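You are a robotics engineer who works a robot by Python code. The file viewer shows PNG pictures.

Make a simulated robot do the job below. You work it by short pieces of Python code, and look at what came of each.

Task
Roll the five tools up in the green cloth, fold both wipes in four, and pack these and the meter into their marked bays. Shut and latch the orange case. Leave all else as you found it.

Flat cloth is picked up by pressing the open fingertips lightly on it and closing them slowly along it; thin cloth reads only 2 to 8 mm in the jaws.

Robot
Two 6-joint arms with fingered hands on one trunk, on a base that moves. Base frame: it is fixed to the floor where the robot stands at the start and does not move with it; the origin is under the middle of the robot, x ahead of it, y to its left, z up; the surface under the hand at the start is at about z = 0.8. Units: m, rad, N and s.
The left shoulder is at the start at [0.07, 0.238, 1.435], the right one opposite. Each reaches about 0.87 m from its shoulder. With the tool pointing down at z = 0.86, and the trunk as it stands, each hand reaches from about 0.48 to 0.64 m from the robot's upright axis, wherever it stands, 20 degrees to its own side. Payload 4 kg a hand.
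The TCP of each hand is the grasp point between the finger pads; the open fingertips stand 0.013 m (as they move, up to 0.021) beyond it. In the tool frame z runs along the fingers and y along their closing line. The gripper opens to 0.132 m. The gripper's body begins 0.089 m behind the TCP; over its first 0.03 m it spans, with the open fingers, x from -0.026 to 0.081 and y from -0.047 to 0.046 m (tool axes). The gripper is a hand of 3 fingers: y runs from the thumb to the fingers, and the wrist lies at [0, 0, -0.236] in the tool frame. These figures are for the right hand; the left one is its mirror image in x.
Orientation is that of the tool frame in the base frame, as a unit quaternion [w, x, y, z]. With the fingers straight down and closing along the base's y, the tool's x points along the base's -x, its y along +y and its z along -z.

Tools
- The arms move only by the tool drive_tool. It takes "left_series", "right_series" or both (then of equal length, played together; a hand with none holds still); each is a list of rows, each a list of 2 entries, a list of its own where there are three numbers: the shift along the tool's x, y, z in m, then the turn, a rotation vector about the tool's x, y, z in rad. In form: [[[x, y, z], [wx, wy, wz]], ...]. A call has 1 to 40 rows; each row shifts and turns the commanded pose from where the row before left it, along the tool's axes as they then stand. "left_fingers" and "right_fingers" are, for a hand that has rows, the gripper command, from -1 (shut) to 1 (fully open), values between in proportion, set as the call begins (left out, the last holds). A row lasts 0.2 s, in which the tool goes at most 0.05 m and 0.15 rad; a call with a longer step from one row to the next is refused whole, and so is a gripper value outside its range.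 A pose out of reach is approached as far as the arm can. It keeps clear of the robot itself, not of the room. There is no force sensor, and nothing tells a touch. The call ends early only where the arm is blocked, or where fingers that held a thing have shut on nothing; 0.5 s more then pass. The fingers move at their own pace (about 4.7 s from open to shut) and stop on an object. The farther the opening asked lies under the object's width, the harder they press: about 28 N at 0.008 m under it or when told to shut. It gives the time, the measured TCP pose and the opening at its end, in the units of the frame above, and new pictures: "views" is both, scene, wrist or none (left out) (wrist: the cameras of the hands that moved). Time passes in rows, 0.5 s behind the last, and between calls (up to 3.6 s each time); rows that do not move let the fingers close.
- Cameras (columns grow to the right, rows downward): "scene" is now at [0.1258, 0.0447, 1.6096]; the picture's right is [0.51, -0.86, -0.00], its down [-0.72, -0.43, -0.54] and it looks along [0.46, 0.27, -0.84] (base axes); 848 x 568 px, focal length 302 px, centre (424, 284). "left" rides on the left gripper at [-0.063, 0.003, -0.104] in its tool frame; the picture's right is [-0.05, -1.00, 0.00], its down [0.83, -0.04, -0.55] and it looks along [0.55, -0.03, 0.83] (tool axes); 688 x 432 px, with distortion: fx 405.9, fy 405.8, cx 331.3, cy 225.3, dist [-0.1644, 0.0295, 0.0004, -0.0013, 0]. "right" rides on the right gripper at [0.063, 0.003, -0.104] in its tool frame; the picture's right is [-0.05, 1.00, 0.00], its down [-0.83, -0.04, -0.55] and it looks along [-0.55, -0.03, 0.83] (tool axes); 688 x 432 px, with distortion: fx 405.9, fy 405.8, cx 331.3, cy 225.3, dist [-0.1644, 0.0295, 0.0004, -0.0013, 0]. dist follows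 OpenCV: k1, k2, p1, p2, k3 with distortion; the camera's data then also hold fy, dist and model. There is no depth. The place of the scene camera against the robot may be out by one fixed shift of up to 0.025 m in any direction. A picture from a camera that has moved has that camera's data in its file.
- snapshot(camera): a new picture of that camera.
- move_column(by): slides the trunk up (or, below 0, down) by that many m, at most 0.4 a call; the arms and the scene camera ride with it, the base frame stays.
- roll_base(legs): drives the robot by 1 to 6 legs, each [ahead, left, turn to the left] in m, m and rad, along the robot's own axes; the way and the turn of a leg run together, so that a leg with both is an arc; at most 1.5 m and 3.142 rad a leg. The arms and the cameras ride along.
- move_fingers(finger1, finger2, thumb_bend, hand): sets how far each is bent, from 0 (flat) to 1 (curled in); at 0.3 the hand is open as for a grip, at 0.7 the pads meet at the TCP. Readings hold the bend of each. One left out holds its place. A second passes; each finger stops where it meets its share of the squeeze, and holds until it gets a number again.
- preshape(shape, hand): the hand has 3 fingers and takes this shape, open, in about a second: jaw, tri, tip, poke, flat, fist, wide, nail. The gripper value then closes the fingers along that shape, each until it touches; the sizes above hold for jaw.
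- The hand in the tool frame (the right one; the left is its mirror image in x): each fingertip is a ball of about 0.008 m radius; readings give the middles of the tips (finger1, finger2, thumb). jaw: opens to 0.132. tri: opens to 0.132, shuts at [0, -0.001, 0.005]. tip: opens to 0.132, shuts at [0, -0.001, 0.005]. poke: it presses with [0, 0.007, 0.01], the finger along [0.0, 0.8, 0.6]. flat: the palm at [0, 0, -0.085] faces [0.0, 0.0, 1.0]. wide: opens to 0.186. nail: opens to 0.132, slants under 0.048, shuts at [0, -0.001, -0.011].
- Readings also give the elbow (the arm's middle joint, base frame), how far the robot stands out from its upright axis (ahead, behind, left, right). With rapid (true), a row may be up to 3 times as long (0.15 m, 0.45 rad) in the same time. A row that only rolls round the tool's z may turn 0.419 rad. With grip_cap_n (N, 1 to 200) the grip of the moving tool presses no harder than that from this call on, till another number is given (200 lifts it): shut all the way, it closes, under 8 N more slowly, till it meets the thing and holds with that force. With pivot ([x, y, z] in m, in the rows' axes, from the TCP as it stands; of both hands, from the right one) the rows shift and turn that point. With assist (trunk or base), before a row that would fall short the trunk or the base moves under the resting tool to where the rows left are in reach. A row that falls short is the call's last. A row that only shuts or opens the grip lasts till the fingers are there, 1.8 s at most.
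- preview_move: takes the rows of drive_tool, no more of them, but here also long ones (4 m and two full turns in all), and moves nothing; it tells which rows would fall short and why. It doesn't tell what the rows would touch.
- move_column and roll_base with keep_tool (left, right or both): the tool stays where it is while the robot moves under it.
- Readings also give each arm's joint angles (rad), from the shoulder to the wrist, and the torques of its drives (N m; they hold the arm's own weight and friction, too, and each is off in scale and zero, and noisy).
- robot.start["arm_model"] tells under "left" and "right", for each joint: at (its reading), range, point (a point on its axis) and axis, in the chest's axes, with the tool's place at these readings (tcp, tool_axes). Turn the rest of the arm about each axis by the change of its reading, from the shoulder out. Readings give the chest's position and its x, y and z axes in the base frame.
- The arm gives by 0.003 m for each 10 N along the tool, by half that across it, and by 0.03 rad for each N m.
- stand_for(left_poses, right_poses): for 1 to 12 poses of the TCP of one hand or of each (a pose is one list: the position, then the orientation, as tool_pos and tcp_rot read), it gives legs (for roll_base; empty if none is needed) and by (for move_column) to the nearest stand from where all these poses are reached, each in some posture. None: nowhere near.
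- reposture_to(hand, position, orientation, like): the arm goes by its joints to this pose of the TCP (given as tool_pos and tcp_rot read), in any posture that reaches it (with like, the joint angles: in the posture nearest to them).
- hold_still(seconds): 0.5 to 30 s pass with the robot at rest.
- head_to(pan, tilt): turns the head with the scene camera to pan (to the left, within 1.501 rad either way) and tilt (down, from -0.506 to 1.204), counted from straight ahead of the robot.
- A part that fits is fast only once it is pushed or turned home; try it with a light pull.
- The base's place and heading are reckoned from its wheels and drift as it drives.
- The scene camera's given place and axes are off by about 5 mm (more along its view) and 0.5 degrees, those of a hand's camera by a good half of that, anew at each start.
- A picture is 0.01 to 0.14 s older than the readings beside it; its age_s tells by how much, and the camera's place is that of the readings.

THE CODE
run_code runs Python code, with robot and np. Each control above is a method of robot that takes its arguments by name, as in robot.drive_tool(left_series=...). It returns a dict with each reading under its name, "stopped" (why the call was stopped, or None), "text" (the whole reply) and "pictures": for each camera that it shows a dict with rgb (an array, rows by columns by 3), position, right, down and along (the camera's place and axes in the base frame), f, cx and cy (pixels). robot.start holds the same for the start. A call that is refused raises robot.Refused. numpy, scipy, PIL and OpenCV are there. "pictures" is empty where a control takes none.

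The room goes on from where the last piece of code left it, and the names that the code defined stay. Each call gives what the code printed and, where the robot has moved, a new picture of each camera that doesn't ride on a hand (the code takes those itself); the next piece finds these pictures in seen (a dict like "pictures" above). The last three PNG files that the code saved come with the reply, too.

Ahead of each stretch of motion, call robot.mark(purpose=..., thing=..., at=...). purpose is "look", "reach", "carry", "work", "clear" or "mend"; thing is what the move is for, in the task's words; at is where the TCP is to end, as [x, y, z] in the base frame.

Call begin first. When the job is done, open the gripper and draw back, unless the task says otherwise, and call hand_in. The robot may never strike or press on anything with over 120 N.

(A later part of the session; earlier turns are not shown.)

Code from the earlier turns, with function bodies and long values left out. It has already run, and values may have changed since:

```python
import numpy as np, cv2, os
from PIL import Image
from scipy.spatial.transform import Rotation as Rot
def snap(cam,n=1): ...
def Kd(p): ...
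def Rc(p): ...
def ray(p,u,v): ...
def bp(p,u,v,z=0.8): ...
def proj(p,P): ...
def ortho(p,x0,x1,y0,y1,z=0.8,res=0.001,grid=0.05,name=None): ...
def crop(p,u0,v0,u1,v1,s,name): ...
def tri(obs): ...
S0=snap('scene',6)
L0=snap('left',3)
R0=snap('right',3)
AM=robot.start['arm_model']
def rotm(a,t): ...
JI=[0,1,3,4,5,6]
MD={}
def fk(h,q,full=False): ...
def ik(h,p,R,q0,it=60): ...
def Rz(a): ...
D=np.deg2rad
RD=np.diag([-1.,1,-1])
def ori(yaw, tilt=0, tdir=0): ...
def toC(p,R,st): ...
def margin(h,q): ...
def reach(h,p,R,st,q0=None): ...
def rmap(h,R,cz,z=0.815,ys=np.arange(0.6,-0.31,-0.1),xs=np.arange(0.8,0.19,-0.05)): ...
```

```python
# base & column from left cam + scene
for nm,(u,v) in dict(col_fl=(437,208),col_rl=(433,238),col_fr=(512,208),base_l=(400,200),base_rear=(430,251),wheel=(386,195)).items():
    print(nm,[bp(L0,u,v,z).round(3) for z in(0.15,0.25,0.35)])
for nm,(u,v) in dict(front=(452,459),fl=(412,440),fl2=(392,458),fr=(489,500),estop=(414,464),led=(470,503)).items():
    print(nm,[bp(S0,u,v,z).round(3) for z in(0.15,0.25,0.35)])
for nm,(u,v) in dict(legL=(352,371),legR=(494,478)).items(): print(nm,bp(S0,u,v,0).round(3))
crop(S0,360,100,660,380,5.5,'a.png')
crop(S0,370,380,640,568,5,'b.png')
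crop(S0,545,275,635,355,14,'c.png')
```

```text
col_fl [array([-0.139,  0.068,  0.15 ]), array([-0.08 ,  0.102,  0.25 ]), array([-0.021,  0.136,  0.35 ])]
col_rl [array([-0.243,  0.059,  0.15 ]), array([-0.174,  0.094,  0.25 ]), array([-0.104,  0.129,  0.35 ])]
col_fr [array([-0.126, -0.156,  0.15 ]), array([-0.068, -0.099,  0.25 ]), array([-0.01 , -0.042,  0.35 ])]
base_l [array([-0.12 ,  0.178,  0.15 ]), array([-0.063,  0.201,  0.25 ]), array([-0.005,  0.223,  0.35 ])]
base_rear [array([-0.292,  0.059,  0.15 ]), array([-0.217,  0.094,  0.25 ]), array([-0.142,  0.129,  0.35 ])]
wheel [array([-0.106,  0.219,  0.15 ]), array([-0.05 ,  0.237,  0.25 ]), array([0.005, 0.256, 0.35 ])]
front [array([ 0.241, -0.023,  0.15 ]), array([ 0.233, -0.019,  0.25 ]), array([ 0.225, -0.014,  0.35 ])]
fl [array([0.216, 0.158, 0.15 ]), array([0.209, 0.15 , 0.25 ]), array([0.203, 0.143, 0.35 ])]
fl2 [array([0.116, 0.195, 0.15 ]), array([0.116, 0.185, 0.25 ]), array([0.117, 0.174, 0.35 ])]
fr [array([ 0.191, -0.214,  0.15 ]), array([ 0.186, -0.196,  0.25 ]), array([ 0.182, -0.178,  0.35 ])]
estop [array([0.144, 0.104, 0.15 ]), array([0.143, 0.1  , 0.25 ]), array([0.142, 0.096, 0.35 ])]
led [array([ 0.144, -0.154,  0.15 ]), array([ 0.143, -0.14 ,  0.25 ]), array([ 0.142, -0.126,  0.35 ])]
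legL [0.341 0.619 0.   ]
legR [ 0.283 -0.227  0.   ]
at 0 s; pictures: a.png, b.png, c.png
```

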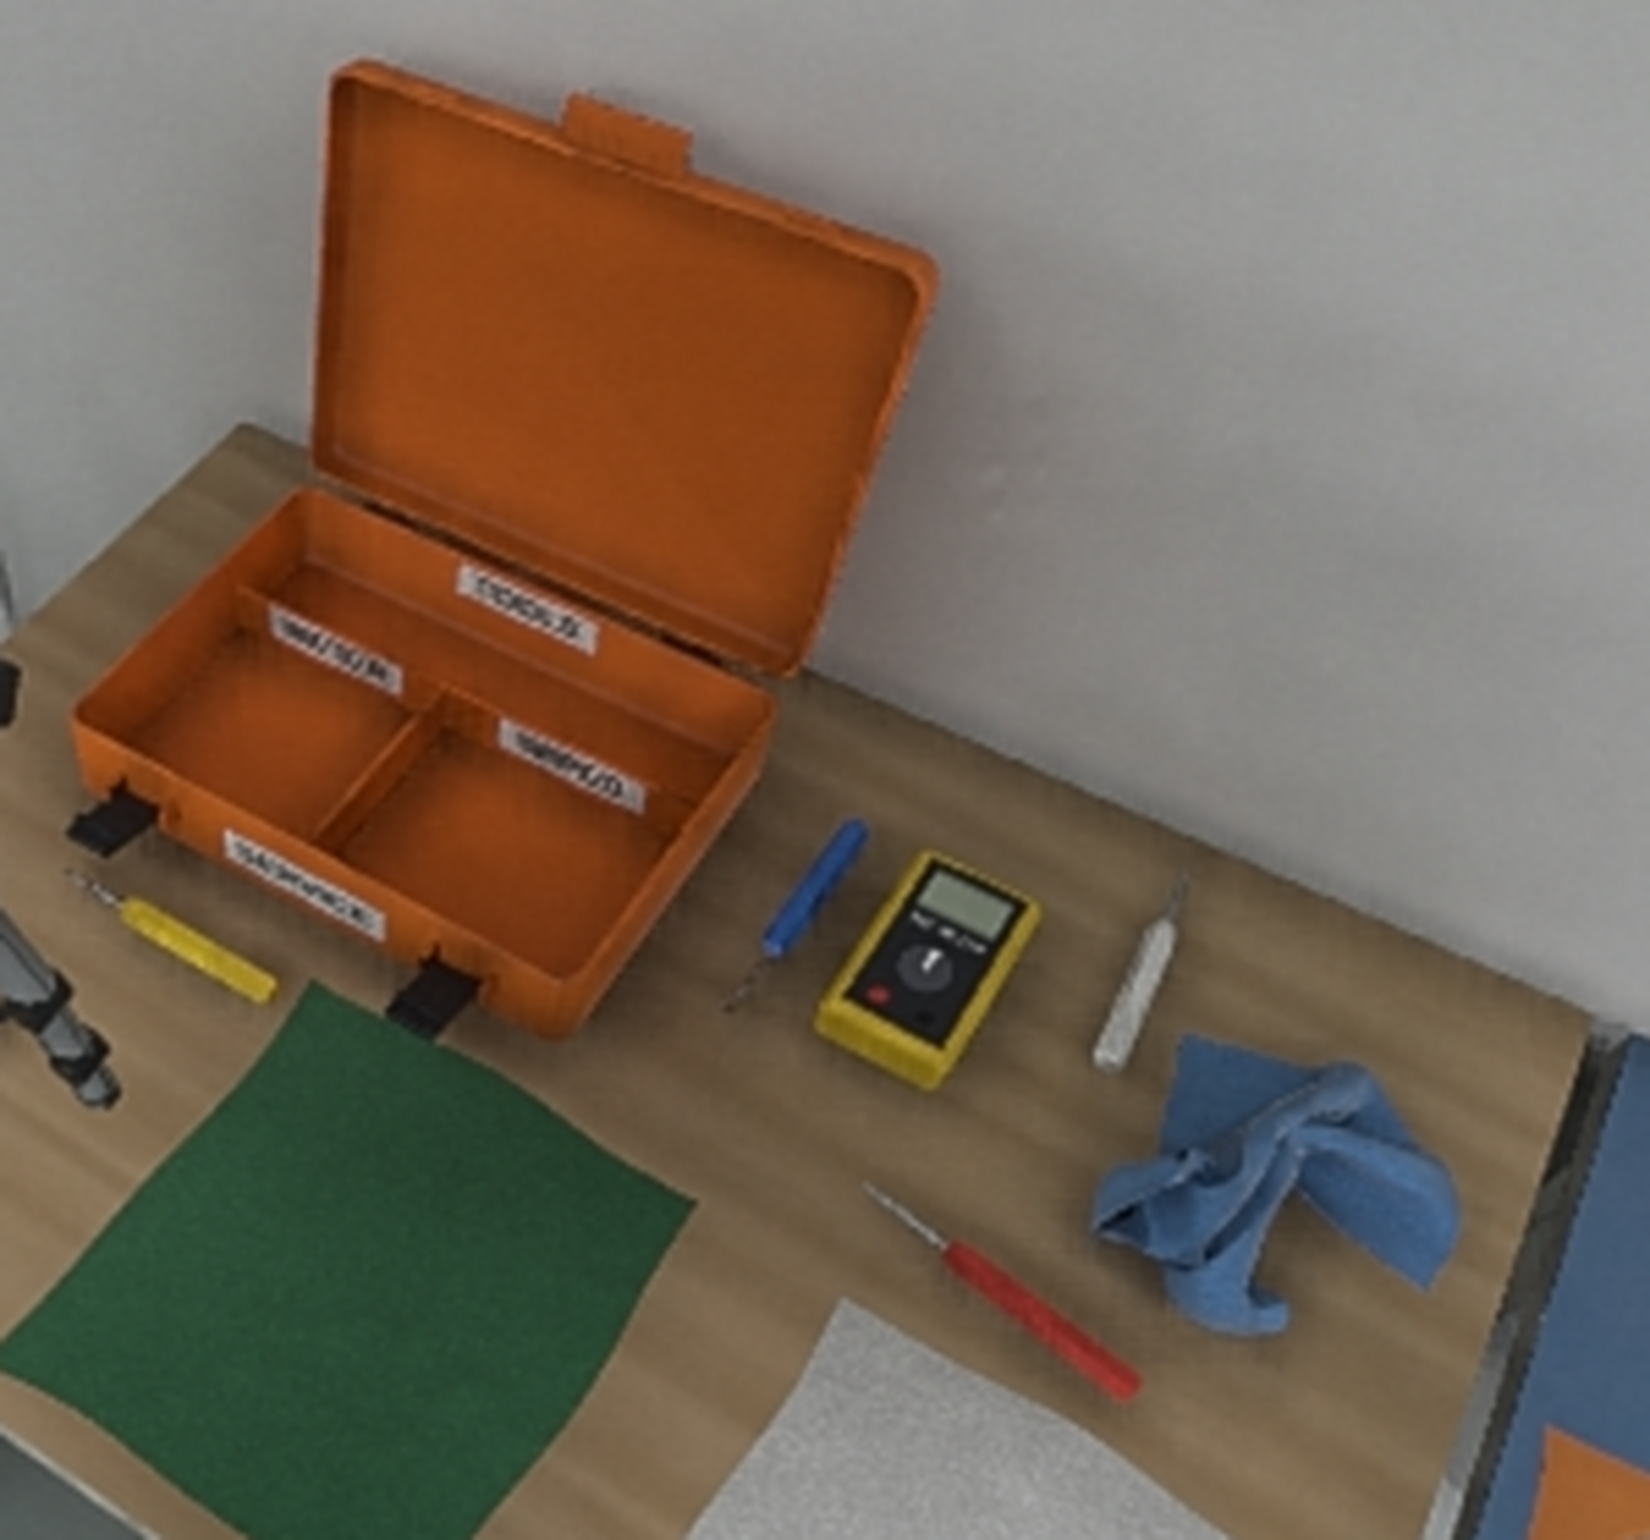

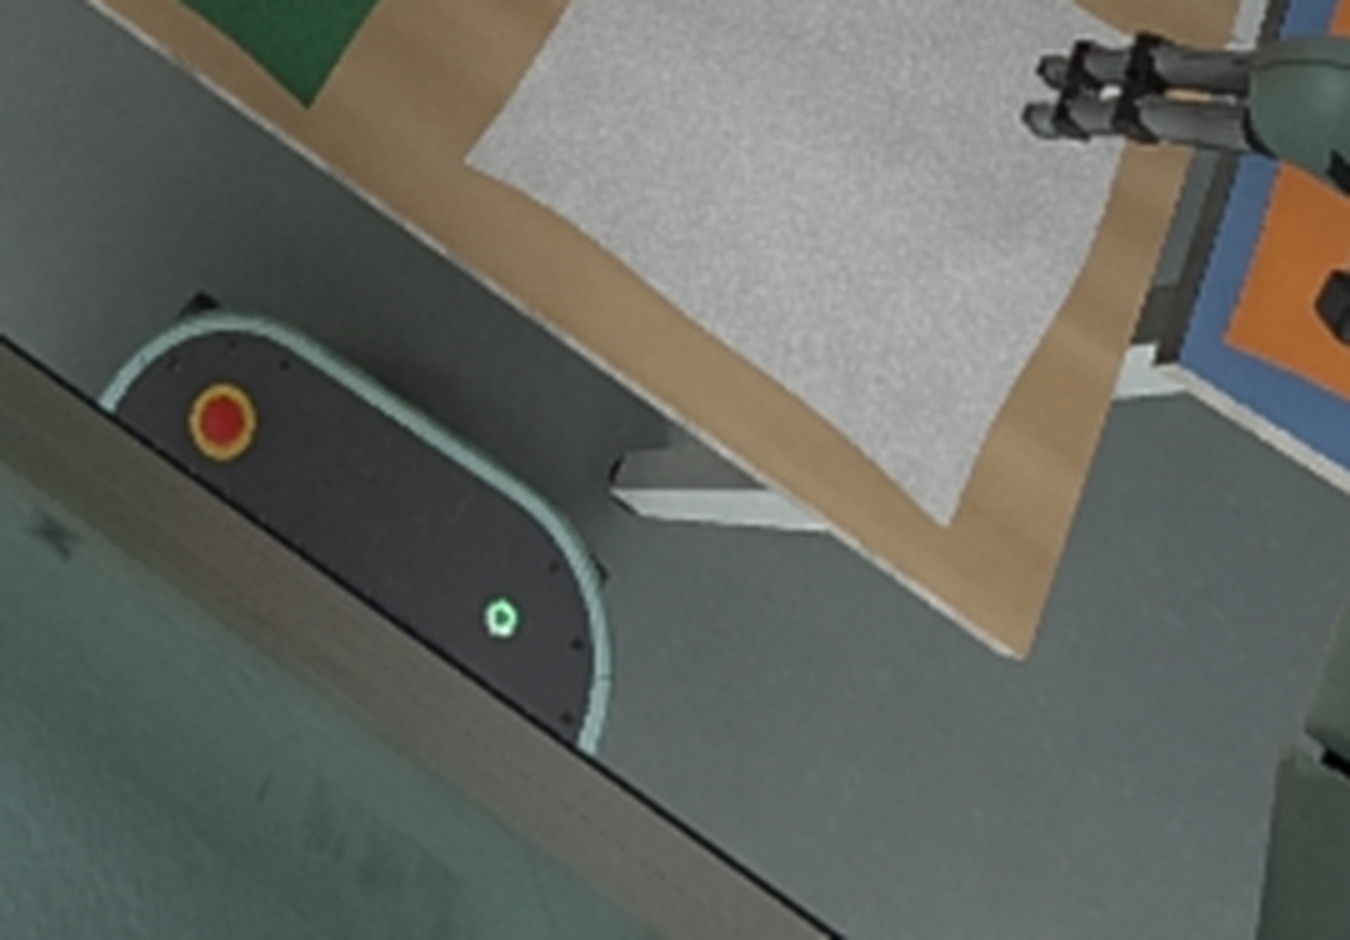

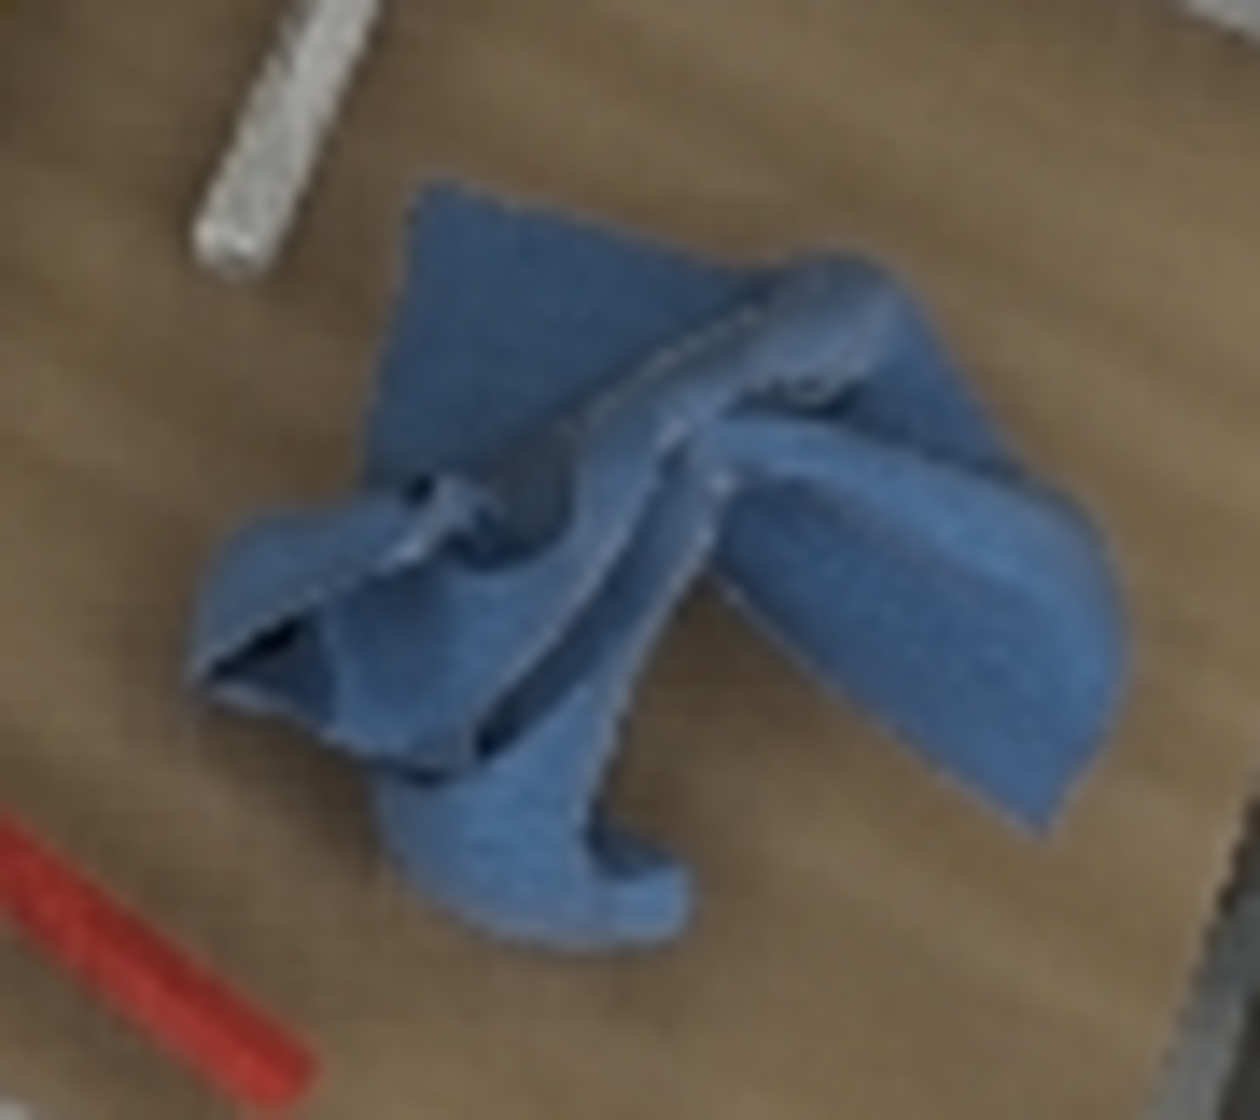

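```python
from scipy.spatial.transform import Slerp
def q2R(q): return Rot.from_quat([q[1],q[2],q[3],q[0]]).as_matrix()
def R2q(R): q=Rot.from_matrix(R).as_quat(); return [q[3],q[0],q[1],q[2]]
LAST=dict(robot.start); CMD={}; TIPS=[]
def meas(h): return np.array(LAST[h+'_tool_pos'],float),q2R(LAST[h+'_tcp_rot'])
def sync(*hs):
    for h in hs or('left','right'): CMD[h]=meas(h)
sync()
def stand(): x,y,t=LAST['robot x, y, heading']; c=LAST['chest position']; return (c[0],c[1],t,c[2])
def upd(r):
    LAST.update(r)
    for h in('left','right'):
        if h+'_fingertips' in r: TIPS.append((h,r[h+'_shape'],r[h+'_width'],r[h+'_bend'],r[h+'_fingertips']))
    return r
def rep(hs=('left','right')):
    print('t',LAST['time_s'],'stopped',LAST['stopped'],'base',LAST['robot x, y, heading'],'cz',LAST['chest position'][2])
    for h in hs:
        p,R=meas(h); pc,Rm=CMD[h]
        print(h,p.round(4),'err mm',((p-pc)*1e3).round(1),'rot',np.rad2deg(Rot.from_matrix(R@Rm.T).as_rotvec()).round(1),'w',LAST[h+'_width'],'bend',LAST[h+'_bend'],'\n   tips',LAST[h+'_fingertips'],'\n   q',LAST[h+'_joint angles'],'tq',LAST[h+'_joint torques'])
def dense(h,wps,start=None,blend=0.4):
    # wps: (pos, R or None, step per row) ; returns dense pos, rot, cumulative rows
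    p,R=start or CMD[h]; P=[np.array(p,float)];Rs=[R];V=[]
    for w in wps:
        P.append(np.array(w[0],float)); Rs.append(w[1] if len(w)>1 and w[1] is not None else Rs[-1]); V.append(w[2] if len(w)>2 else 0.04)
    n=len(V); N=60; s=np.linspace(0,n,n*N+1)
    pos=np.stack([np.interp(s,np.arange(n+1),np.array(P)[:,k]) for k in range(3)],1)
    L=[np.linalg.norm(P[i+1]-P[i]) for i in range(n)]
    for i in range(1,n):
        if min(L[i-1],L[i])<1e-4 or blend==0: continue
        d=blend*min(L[i-1],L[i]); a=d/L[i-1]; b=d/L[i]
        A=P[i]+(P[i-1]-P[i])*a; B=P[i]+(P[i+1]-P[i])*b
        m=(s>i-a)&(s<i+b); t=np.where(s[m]<i,0.5*(s[m]-i+a)/a,0.5+0.5*(s[m]-i)/b)[:,None]
        pos[m]=(1-t)**2*A+2*t*(1-t)*P[i]+t*t*B
    rot=Slerp(np.arange(n+1),Rot.from_matrix(Rs))(s)
    dp=np.linalg.norm(np.diff(pos,axis=0),axis=1); dr=(rot[1:]*rot[:-1].inv()).magnitude()
    c=np.maximum(np.maximum(dp/np.repeat(V,N),dr/0.125),1e-6)
    return pos,rot,c
def sample(ds,nmin=1,ease=True):
    # ds: dict hand->dense ; hands with equally many waypoints are kept in step
    same=len({len(d[2]) for d in ds.values()})==1
    cs={h:(np.max([d[2] for d in ds.values()],0) if same else ds[h][2]) for h in ds}
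    tot=max(c.sum() for c in cs.values())
    n=max(nmin,int(np.ceil(tot+(1 if ease and tot>1.5 else 0)-1e-3)))
    w=np.ones(n)
    if ease and n>2: w[0]=w[-1]=0.5
    f=np.cumsum(w)/w.sum(); out={}
    for h,(pos,rot,_) in ds.items():
        cc=np.r_[0,np.cumsum(cs[h])]; cc/=cc[-1]; idx=np.interp(f,cc,np.arange(len(cc)))
        pp=np.stack([np.interp(idx,np.arange(len(cc)),pos[:,k]) for k in range(3)],1)
        rr=Slerp(np.arange(len(cc)),rot)(np.clip(idx,0,len(cc)-1)).as_matrix()
        out[h]=list(zip(pp,rr))
    return out
def torows(h,poses):
    p,R=CMD[h];rows=[]
    for p2,R2 in poses:
        rows.append([(R.T@(p2-p)).tolist(),Rot.from_matrix(R.T@R2).as_rotvec().tolist()]);p,R=p2,R2
    return rows
def check(h,poses,st=None,q=None):
    st=st or stand(); q=np.array(LAST[h+'_joint angles']) if q is None else q; mm=9;me=0
    for p,R in poses:
        q,e=reach(h,p,R,st,q); mm=min(mm,margin(h,q)); me=max(me,e)
    return round(mm,3),round(me,4),q.round(2)
def play(ps,lw=None,rw=None,cap=None,dry=False,quiet=False,force=False,**kw):
    a={h+'_series':torows(h,ps[h]) for h in ps}; ok=True
    for h in ps:
        c=check(h,ps[h]); ok&=c[1]<0.003
        if dry or not quiet or c[1]>=0.003: print(h,len(ps[h]),'rows; margin, ik err, q',c)
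    if dry: print(robot.preview_move(**a)['text'][:700]); return
    if not ok and not force: raise RuntimeError('not reachable')
    for h,w in(('left',lw),('right',rw)):
        if w is not None: a[h+'_fingers']=float(np.clip(w/0.066-1,-1,1))
    if cap: a['grip_cap_n']=cap
    r=upd(robot.drive_tool(**a,**kw))
    for h in ps: CMD[h]=(np.array(ps[h][-1][0]),ps[h][-1][1])
    if not quiet or r['stopped']: rep(list(ps))
    if r['stopped']: print(r['text'][:600]); raise RuntimeError('stopped')
    return r
def go(L=None,R=None,nmin=1,blend=0.4,**kw):
    ds={h:dense(h,w,blend=blend) for h,w in(('left',L),('right',R)) if w is not None}
    return play(sample(ds,nmin),**kw)
def here(h): return [(CMD[h][0],CMD[h][1])]
def mark(purpose,thing,at): robot.mark(purpose=purpose,thing=thing,at=[float(v) for v in at])
# stand search for the right hand's three tools
tg=[([0.81,-0.045,0.815],ori(-2)),([0.79,0.13,0.815],ori(-4)),([0.588,-0.07,0.815],ori(-104)),([0.466,0.215,0.83],ori(-94)),([0.466,0.25,0.83],ori(-94)),([0.466,0.25,0.9],ori(-94)),([0.81,-0.045,0.89],ori(-2))]
res=[]
for bx in(0.12,0.16,0.2):
  for by in(0.22,0.26,0.3,0.34):
    for th in(0,10,20,30):
      for cz in(1.32,1.38):
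        ms=[]
        for p,R in tg:
            q,e=reach('right',p,R,(bx,by,D(th),cz),np.array([0.3,0.2,0,1.5,-0.1,-1.5,-0.8])); ms.append(min(margin('right',q),(q[3]-0.35)/2) if e<1e-3 else -e)
        res.append((round(min(ms),3),bx,by,th,cz,np.round(ms,2)))
res.sort(key=lambda r:-r[0])
for r in res[:12]: print(r)
```

```text
(np.float64(0.063), 0.12, 0.3, 30, 1.38, array([0.06, 0.3 , 0.31, 0.4 , 0.29, 0.16, 0.28]))
(np.float64(0.045), 0.16, 0.3, 30, 1.38, array([0.27, 0.42, 0.05, 0.33, 0.16, 0.05, 0.41]))
(np.float64(0.026), 0.12, 0.26, 30, 1.38, array([0.14, 0.3 , 0.43, 0.27, 0.13, 0.03, 0.33]))
(np.float64(0.015), 0.16, 0.34, 20, 1.38, array([0.09, 0.33, 0.55, 0.31, 0.14, 0.02, 0.3 ]))
(np.float64(-0.008), 0.12, 0.34, 30, 1.38, array([-0.01,  0.3 ,  0.2 ,  0.38,  0.4 ,  0.18,  0.22]))
(np.float64(-0.01), 0.12, 0.34, 20, 1.32, array([ 0.03,  0.31,  0.5 ,  0.17,  0.18, -0.01,  0.24]))
(np.float64(-0.024), 0.12, 0.3, 20, 1.38, array([-0.02,  0.16,  0.61,  0.21,  0.07, -0.02,  0.18]))
(np.float64(-0.03), 0.16, 0.34, 30, 1.38, array([ 0.2 ,  0.42, -0.03,  0.32,  0.34,  0.12,  0.36]))
(np.float64(-0.038), 0.12, 0.34, 20, 1.38, array([-0.04,  0.17,  0.58,  0.37,  0.23,  0.16,  0.1 ]))
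(np.float64(-0.06), 0.12, 0.34, 10, 1.38, array([-0.06, -0.02,  0.53,  0.16,  0.02, -0.05, -0.03]))
(np.float64(-0.064), 0.16, 0.34, 20, 1.32, array([ 0.27,  0.37, -0.03,  0.2 ,  0.04, -0.06,  0.36]))
(np.float64(-0.066), 0.12, 0.26, 30, 1.32, array([ 0.3 ,  0.4 , -0.07,  0.2 ,  0.04, -0.05,  0.41]))
at 0 s; pictures: none, as the robot has not moved
```

```python
mark('reach','black tool',[0.383,0.522,0.815])
upd(robot.move_column(by=-0.055,keep_tool='right')); sync(); rep()
L1=snap('left',2)
go(L=[([0.383,0.522,0.865],ori(-19.5))],lw=0.045,nmin=10)
L2=snap('left',2); S1=snap('scene',4)
crop(L2,0,0,688,432,2,'a.png'); ortho(L2,0.28,0.52,0.42,0.64,z=0.807,res=0.00025,grid=0.02,name='b.png')
```

```text
t 1.4 stopped None base [-0.0009, -0.0002, 0.001] cz 1.3804
left [0.371  0.3945 0.9624] err mm [0. 0. 0.] rot [0. 0. 0.] w 0.1318 bend [0.3, 0.3, 0.3] 
   tips [[-0.0126, 0.0743, 0.0046], [0.0128, 0.0742, 0.0046], [-0.0004, -0.075, 0.0038]] 
   q [-0.161, 0.873, 0.0, 2.044, 0.871, -1.719, 1.932] tq [3.63, 12.46, -0.84, 3.89, -0.01, 0.2, -0.04]
right [ 0.4326 -0.237   0.9022] err mm [0. 0. 0.] rot [0. 0. 0.] w 0.1318 bend [0.3, 0.3, 0.3] 
   tips [[0.012, 0.0743, 0.0042], [-0.0128, 0.0745, 0.0049], [0.0003, -0.0744, 0.0042]] 
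   q [0.075, -0.002, 0.0, 1.833, -0.005, -1.909, -1.573] tq [12.82, -0.31, -0.12, 4.95, 0.05, 0.05, -0.07]
left 10 rows; margin, ik err, q (np.float64(0.307), np.float64(0.0), array([-0.11,  0.86,  0.  ,  1.5 ,  0.87, -1.41,  1.17]))
t 3.9 stopped None base [-0.0009, -0.0002, 0.001] cz 1.3805
left [0.383  0.5215 0.8643] err mm [ 0.  -0.5 -0.7] rot [-0.1  0.1  0. ] w 0.0451 bend [0.57, 0.57, 0.56] 
   tips [[-0.0125, 0.03, 0.005], [0.0116, 0.0304, 0.0045], [0.0006, -0.0311, 0.0036]] 
   q [-0.12, 0.869, 0.0, 1.508, 0.876, -1.41, 1.182] tq [4.6, 15.82, -0.84, 3.52, -0.01, 0.15, -0.03]
at 4 s; pictures: scene, a.png, b.png
```

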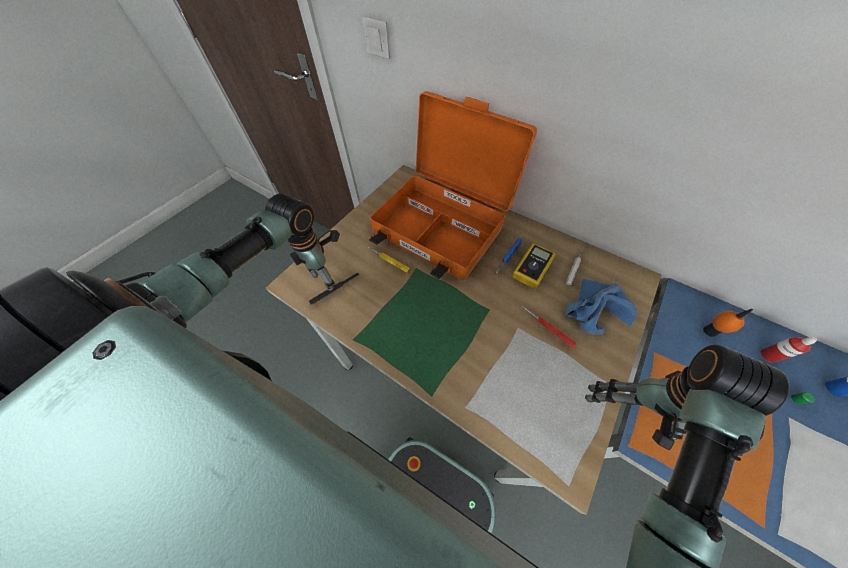

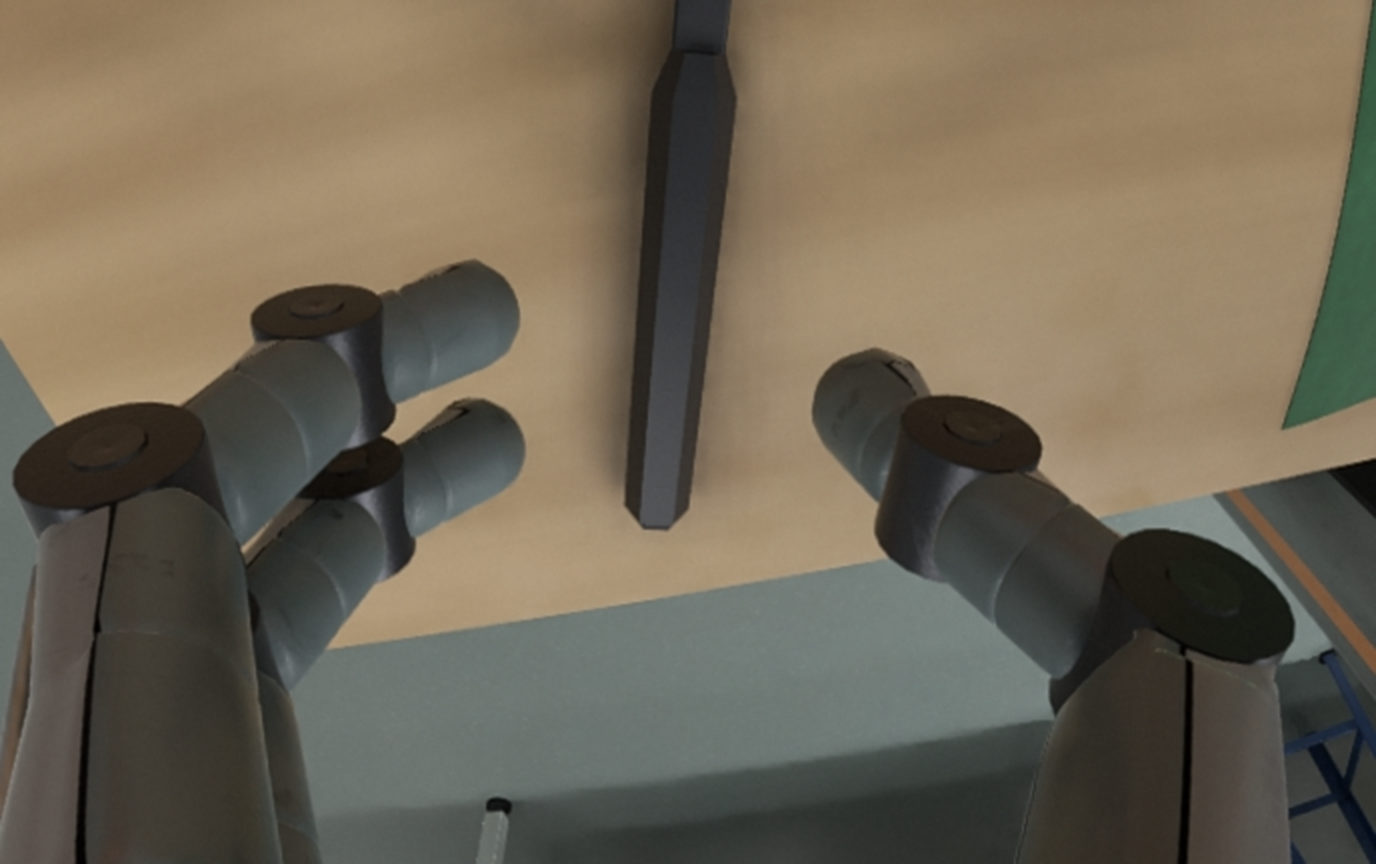

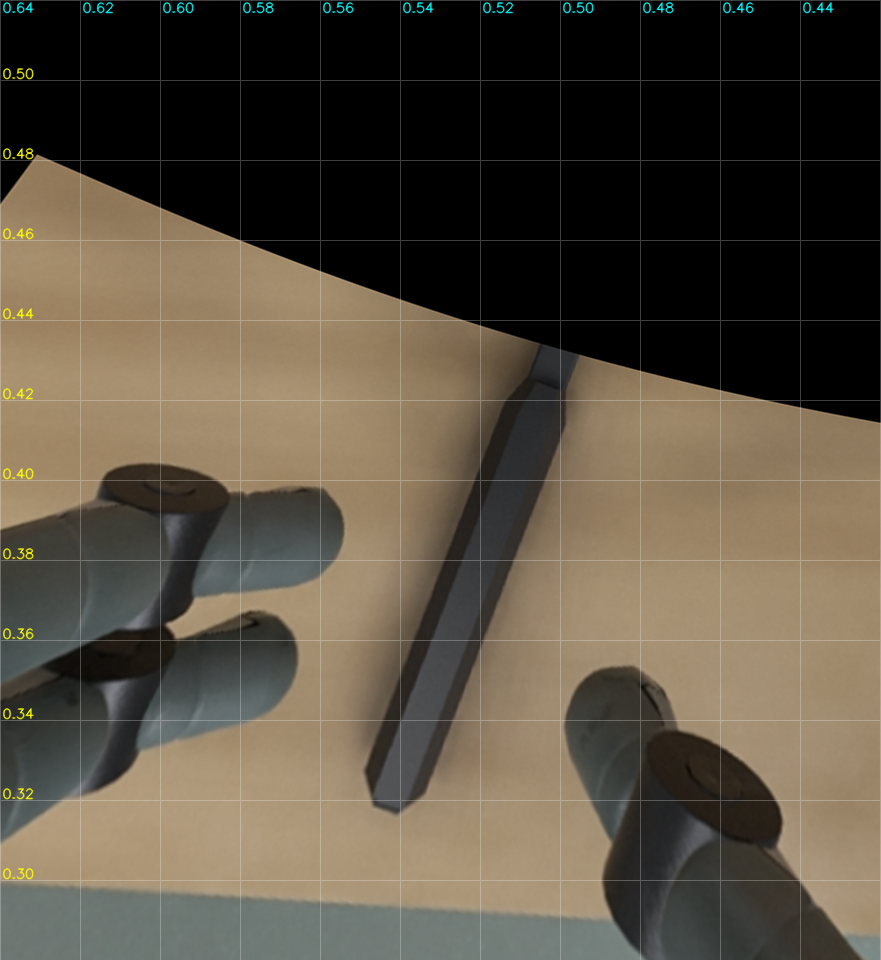

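```python
def corner(p,u,v,w=5):
    g=cv2.cvtColor(p['rgb'],cv2.COLOR_RGB2GRAY).astype(np.float32)
    c=cv2.cornerSubPix(g,np.array([[[u,v]]],np.float32),(w,w),(-1,-1),(3,50,0.001))[0,0]; return c
obs=[]
for p,g in((L0,(352,151)),(L1,proj(L1,[0.297,0.374,0.8])),(L2,(641,214))):
    c=corner(p,*g);print(c,bp(p,*c).round(4));obs.append((p,c[0],c[1]))
print(tri(obs))
# photometric plane sweep on the wood grain
def sweep(pa,pb,box,zs,res=0.0005):
    out=[]
    for z in zs:
        a=ortho(pa,*box,z=z,res=res,grid=0).astype(np.float32).mean(2);b=ortho(pb,*box,z=z,res=res,grid=0).astype(np.float32).mean(2)
        f=lambda i:cv2.GaussianBlur(i,(0,0),1.5)-cv2.GaussianBlur(i,(0,0),10)
        a=f(a);b=f(b);out.append(round(float((a*b).sum()/np.sqrt((a*a).sum()*(b*b).sum())),3))
    return dict(zip(np.round(zs,4).tolist(),out))
print(sweep(L1,L2,(0.275,0.36,0.36,0.43),np.arange(0.79,0.812,0.002)))
print(sweep(L0,L2,(0.275,0.36,0.36,0.43),np.arange(0.79,0.812,0.002)))
# fingertips in the picture
p,R=meas('left'); im=cv2.resize(L2['rgb'],None,fx=2,fy=2,interpolation=cv2.INTER_CUBIC)
for t in LAST['left_fingertips']:
    P=p+R@np.array(t);uv=proj(L2,P);d=np.linalg.norm(P-L2['position']);cv2.circle(im,(int(uv[0]*2+.5),int(uv[1]*2+.5)),int(2*406*0.008/d),(255,0,0),1)
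Image.fromarray(im).save('a.png')
ortho(S1,0.25,0.68,0.05,0.62,z=0.807,res=0.0004,grid=0.02,name='b.png')
```

```text
[350.89578 151.06673] [0.2971 0.3745 0.8   ]
[354.14804 180.1672 ] [0.297  0.3744 0.8   ]
[639.8149  214.62541] [0.2944 0.3718 0.8   ]
(array([0.29868064, 0.3749149 , 0.80405932]), [array([-0.1,  0.2]), array([-0.3,  0.4]), array([ 0.3, -1. ])])
{0.79: -0.025, 0.792: -0.024, 0.794: -0.026, 0.796: 0.011, 0.798: 0.148, 0.8: 0.383, 0.802: 0.602, 0.804: 0.698, 0.806: 0.474, 0.808: 0.206, 0.81: 0.057, 0.812: -0.021}
{0.79: -0.053, 0.792: -0.071, 0.794: -0.077, 0.796: -0.04, 0.798: 0.092, 0.8: 0.288, 0.802: 0.502, 0.804: 0.592, 0.806: 0.357, 0.808: 0.115, 0.81: -0.0, 0.812: -0.036}
at 4 s; pictures: a.png, b.png
```

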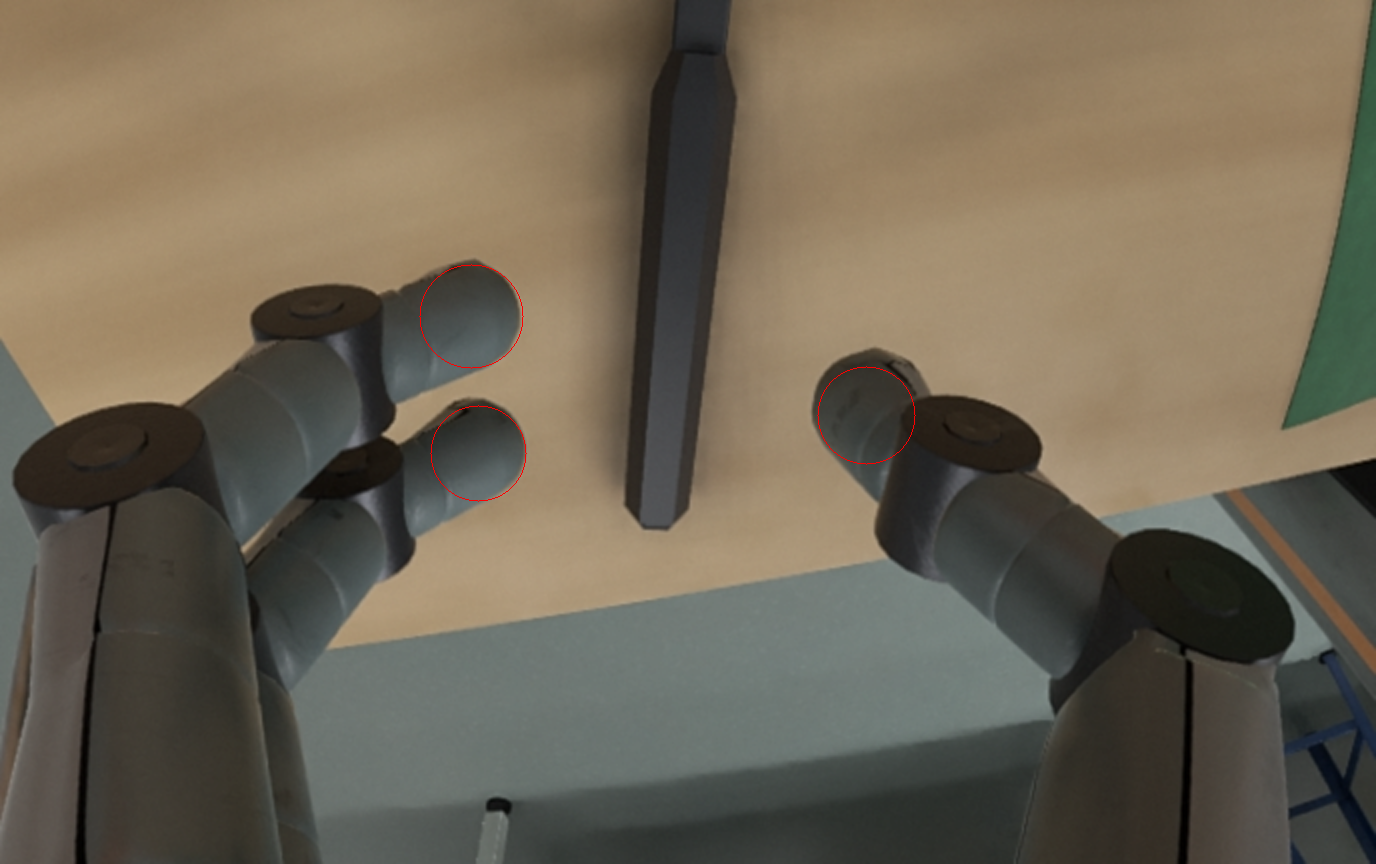

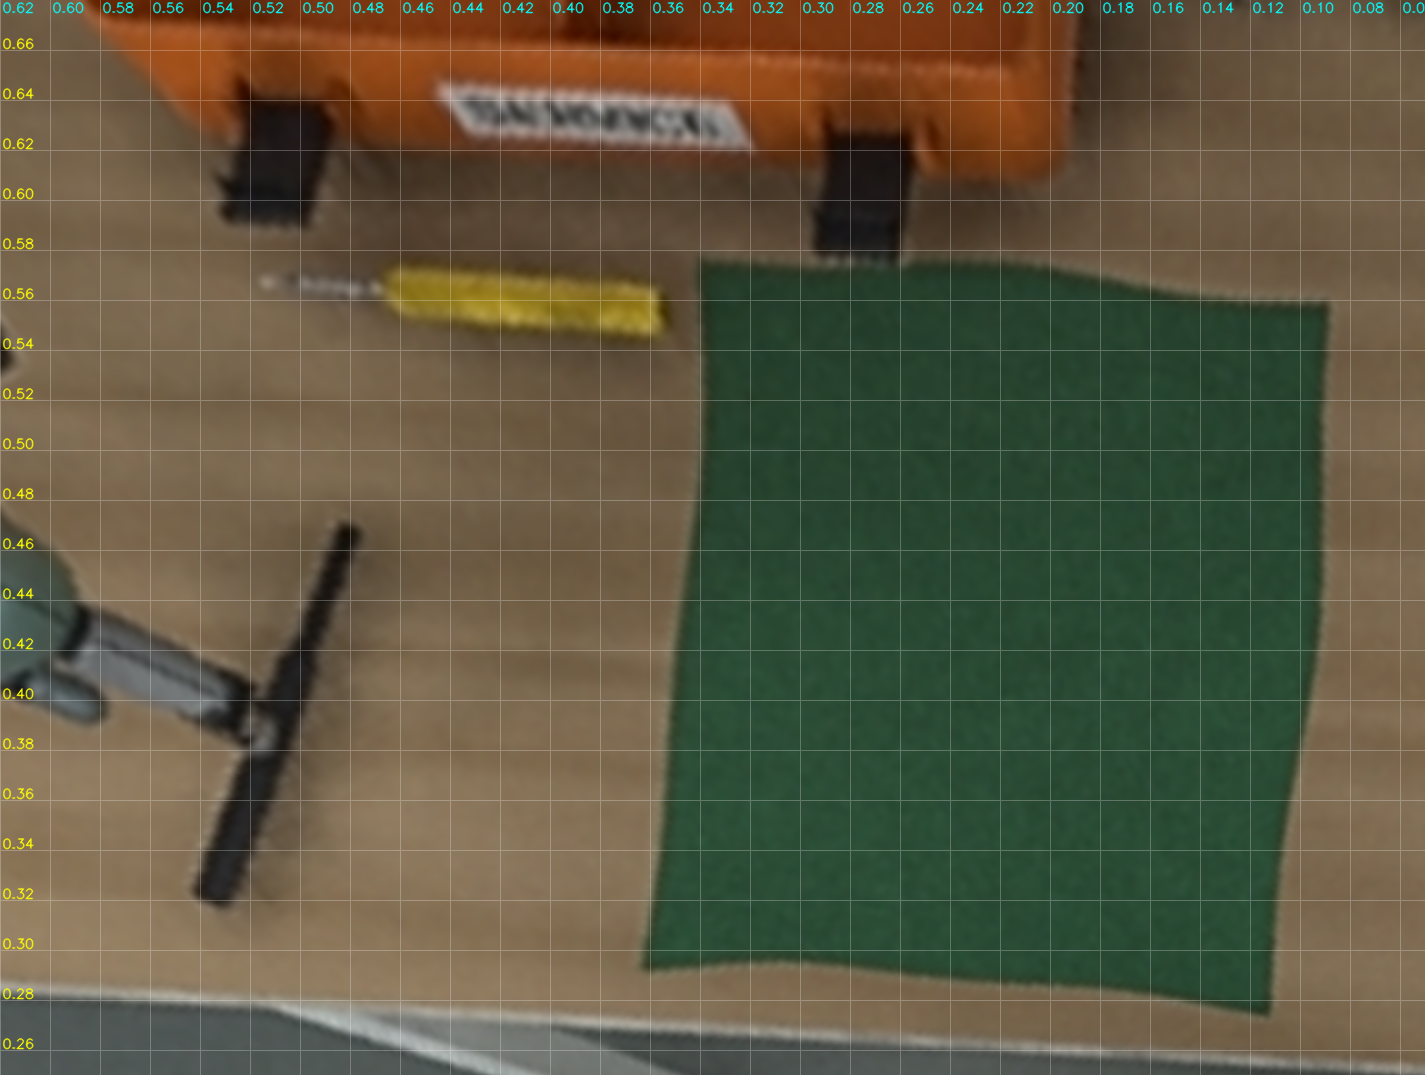

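```python
go(L=[([0.380,0.5208,0.83],ori(-20.5),0.025),([0.380,0.5208,0.8168],None,0.008)],lw=0.036)
go(L=here('left'),lw=0.0,cap=15)
L3=snap('left',1);crop(L3,0,0,688,432,2,'a.png')
```

```text
left 5 rows; margin, ik err, q (np.float64(0.606), np.float64(0.0002), array([-0.07,  0.74,  0.  ,  1.36,  0.77, -1.35,  1.06]))
t 6.0 stopped None base [-0.0009, -0.0002, 0.001] cz 1.3805
left [0.3793 0.5196 0.818 ] err mm [-0.7 -1.2  1.2] rot [-0.1  0.1 -0.2] w 0.0368 bend [0.6, 0.6, 0.59] 
   tips [[-0.0125, 0.0252, 0.0042], [0.0119, 0.0253, 0.0049], [0.0008, -0.0266, 0.0044]] 
   q [-0.084, 0.756, 0.0, 1.379, 0.777, -1.349, 1.075] tq [3.9, 16.12, -0.82, 4.35, 0.16, 0.07, 0.0]
left 1 rows; margin, ik err, q (np.float64(0.659), np.float64(0.0002), array([-0.07,  0.74,  0.  ,  1.36,  0.77, -1.35,  1.06]))
t 7.9 stopped None base [-0.0009, -0.0002, 0.001] cz 1.3805
left [0.3792 0.5195 0.818 ] err mm [-0.8 -1.3  1.2] rot [-0.1  0.1 -0.2] w 0.0093 bend [0.68, 0.68, 0.67] 
   tips [[-0.0122, 0.0114, 0.0048], [0.012, 0.0111, 0.0053], [-0.0001, -0.0128, 0.004]] 
   q [-0.084, 0.756, 0.0, 1.379, 0.777, -1.349, 1.075] tq [4.02, 15.44, -0.84, 4.27, 0.04, 0.18, 0.0]
at 8 s; pictures: scene, a.png
```

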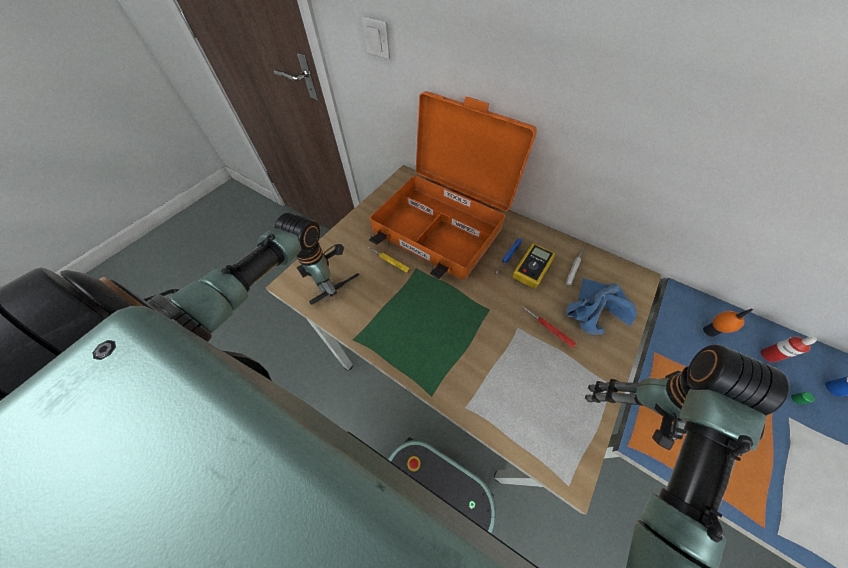

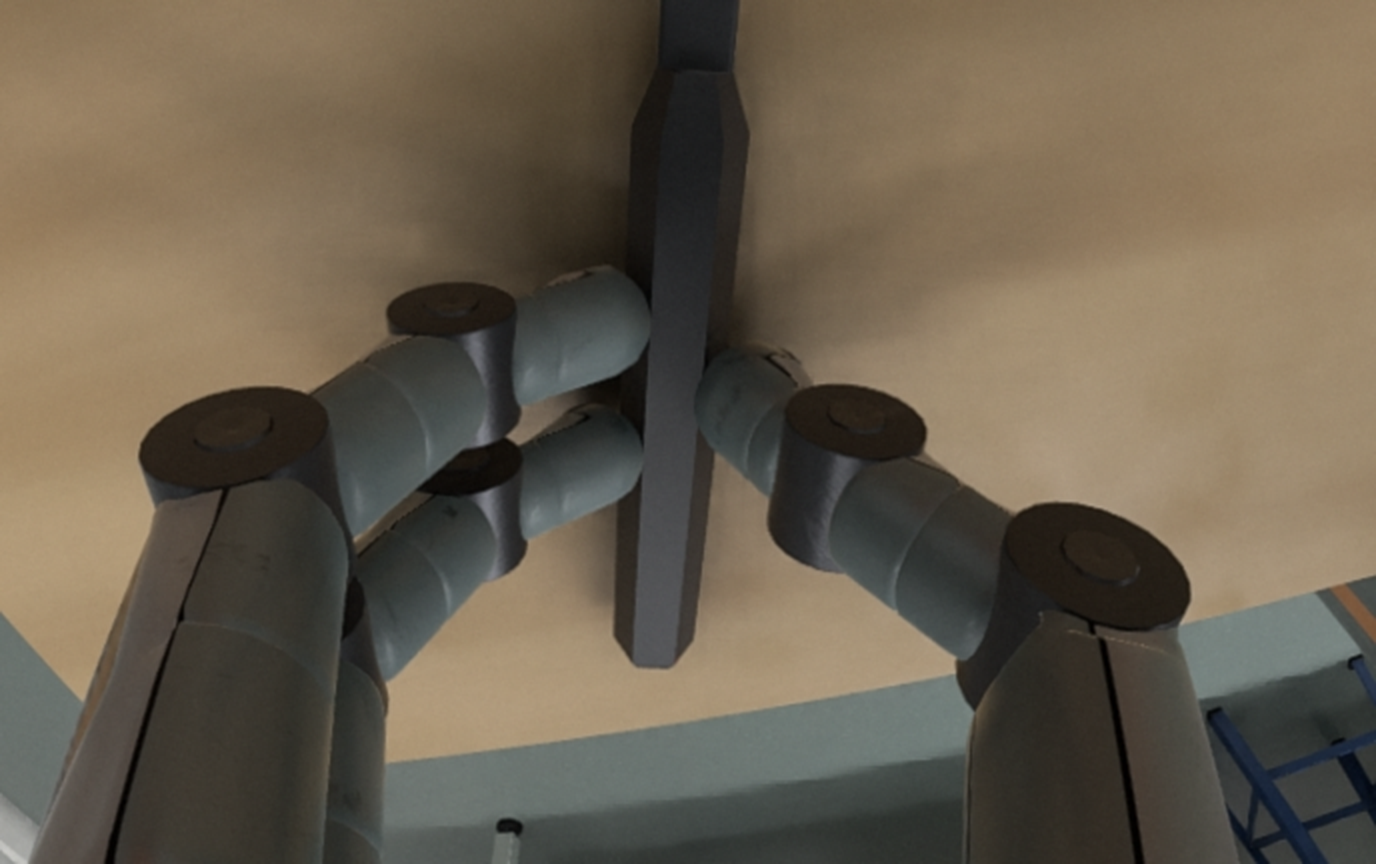

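```python
for a,b in(((641,527),(635,666)),((670,528),(674,667)),((626,505),(614,636)),((689,507),(694,642)),((652,93),(632,128)),((736,98),(749,133))):
    print(tri([(L2,a[0]/2-.25,a[1]/2-.25),(L3,b[0]/2-.25,b[1]/2-.25)]))
print(sweep(L3,L2,(0.28,0.335,0.42,0.49),np.arange(0.794,0.808,0.001)))
print(sweep(L3,L1,(0.28,0.335,0.42,0.49),np.arange(0.794,0.808,0.001)))
print(sweep(L2,L1,(0.275,0.31,0.40,0.47),np.arange(0.794,0.808,0.001)))
```

```text
(array([0.32528407, 0.54427014, 0.81510828]), [array([1.5, 0.2]), array([-1.9, -0.2])])
(array([0.32349216, 0.53715584, 0.81580701]), [array([2.1, 0.1]), array([-2.7, -0.1])])
(array([0.3283364 , 0.54759279, 0.80891935]), [array([1. , 0.2]), array([-1.3, -0.2])])
(array([0.32726733, 0.53162409, 0.8141664 ]), [array([1.5, 0.1]), array([-1.9, -0.1])])
(array([0.41622875, 0.51441833, 0.79102346]), [array([1.3, 1. ]), array([-1.8, -1.3])])
(array([0.41689127, 0.49861887, 0.82310556]), [array([ 2.2, -0.6]), array([-3.2,  0.9])])
{0.794: 0.186, 0.795: 0.179, 0.796: 0.169, 0.797: 0.16, 0.798: 0.154, 0.799: 0.149, 0.8: 0.148, 0.801: 0.147, 0.802: 0.146, 0.803: 0.142, 0.804: 0.139, 0.805: 0.134, 0.806: 0.123, 0.807: 0.108, 0.808: 0.09}
{0.794: -0.046, 0.795: -0.027, 0.796: -0.003, 0.797: 0.008, 0.798: 0.0, 0.799: -0.001, 0.8: -0.009, 0.801: -0.031, 0.802: -0.036, 0.803: -0.024, 0.804: -0.008, 0.805: 0.006, 0.806: 0.013, 0.807: 0.015, 0.808: 0.013}
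{0.794: 0.041, 0.795: 0.041, 0.796: 0.041, 0.797: 0.048, 0.798: 0.055, 0.799: 0.056, 0.8: 0.057, 0.801: 0.057, 0.802: 0.056, 0.803: 0.055, 0.804: 0.054, 0.805: 0.051, 0.806: 0.04, 0.807: 0.02, 0.808: 0.005}
at 8 s; pictures: none, as the robot has not moved
```

```python
def edge_x(p,z,y):
    xs=np.arange(0.26,0.32,0.0001);P=np.stack([xs,np.full_like(xs,y),np.full_like(xs,z)],1)
    uv=proj(p,P).astype(np.float32);c=cv2.remap(p['rgb'].astype(np.float32),uv[None,:,0],uv[None,:,1],cv2.INTER_LINEAR)[0]
    s=c[:,0]-c[:,2];s=np.convolve(s,np.ones(9)/9,'same');g=np.gradient(s);g[:10]=0;g[-10:]=0;i=g.argmax();w=np.clip(g[max(i-15,0):i+16],0,None)
    return (xs[max(i-15,0):i+16]*w).sum()/w.sum()
for z in(0.796,0.798,0.8,0.802,0.804):
    print(z,[round(np.mean([edge_x(p,z,y) for y in np.arange(0.50,0.56,0.005)]),4) for p in(L0,L1,L2,L3)])
```

```text
0.796 [np.float64(0.2865), np.float64(0.2859), np.float64(0.2825), np.float64(0.2801)]
0.798 [np.float64(0.2876), np.float64(0.2871), np.float64(0.2844), np.float64(0.2827)]
0.8 [np.float64(0.2886), np.float64(0.2883), np.float64(0.2863), np.float64(0.2852)]
0.802 [np.float64(0.2895), np.float64(0.2894), np.float64(0.2881), np.float64(0.2878)]
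0.804 [np.float64(0.2904), np.float64(0.2906), np.float64(0.29), np.float64(0.2904)]
at 8 s; pictures: none, as the robot has not moved
```

```python
mark('reach','black tool',[0.380,0.5208,0.8125])
go(L=[([0.3803,0.5212,0.8168],None),([0.3803,0.5212,0.8122],None,0.002)],lw=0.022,nmin=3)
go(L=here('left'),lw=0.0,cap=15)
L4=snap('left',1);crop(L4,0,0,688,432,2,'a.png')
```

```text
left 4 rows; margin, ik err, q (np.float64(0.661), np.float64(0.0), array([-0.06,  0.73,  0.  ,  1.34,  0.76, -1.34,  1.05]))
t 10.0 stopped None base [-0.0009, -0.0002, 0.001] cz 1.3806
left [0.3799 0.5201 0.8141] err mm [-0.4 -1.1  1.9] rot [-0.1  0.1 -0.2] w 0.023 bend [0.64, 0.64, 0.63] 
   tips [[-0.0123, 0.0177, 0.0047], [0.0121, 0.0198, 0.0043], [0.0007, -0.0186, 0.004]] 
   q [-0.073, 0.745, 0.0, 1.36, 0.768, -1.344, 1.063] tq [4.09, 14.23, -0.89, 3.25, 0.14, 0.27, -0.03]
left 1 rows; margin, ik err, q (np.float64(0.667), np.float64(0.0002), array([-0.06,  0.73,  0.  ,  1.33,  0.76, -1.34,  1.05]))
t 11.1 stopped None base [-0.0009, -0.0002, 0.001] cz 1.3805
left [0.3798 0.5194 0.8145] err mm [-0.5 -1.8  2.3] rot [-0.3  0.1 -0.2] w 0.0112 bend [0.67, 0.67, 0.66] 
   tips [[-0.0121, 0.0122, 0.0047], [0.0126, 0.0123, 0.0046], [-0.0002, -0.0144, 0.0036]] 
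   q [-0.075, 0.747, 0.0, 1.361, 0.771, -1.344, 1.063] tq [3.4, 15.5, -0.88, 3.63, -0.19, 0.36, 0.02]
at 11 s; pictures: scene, a.png
```

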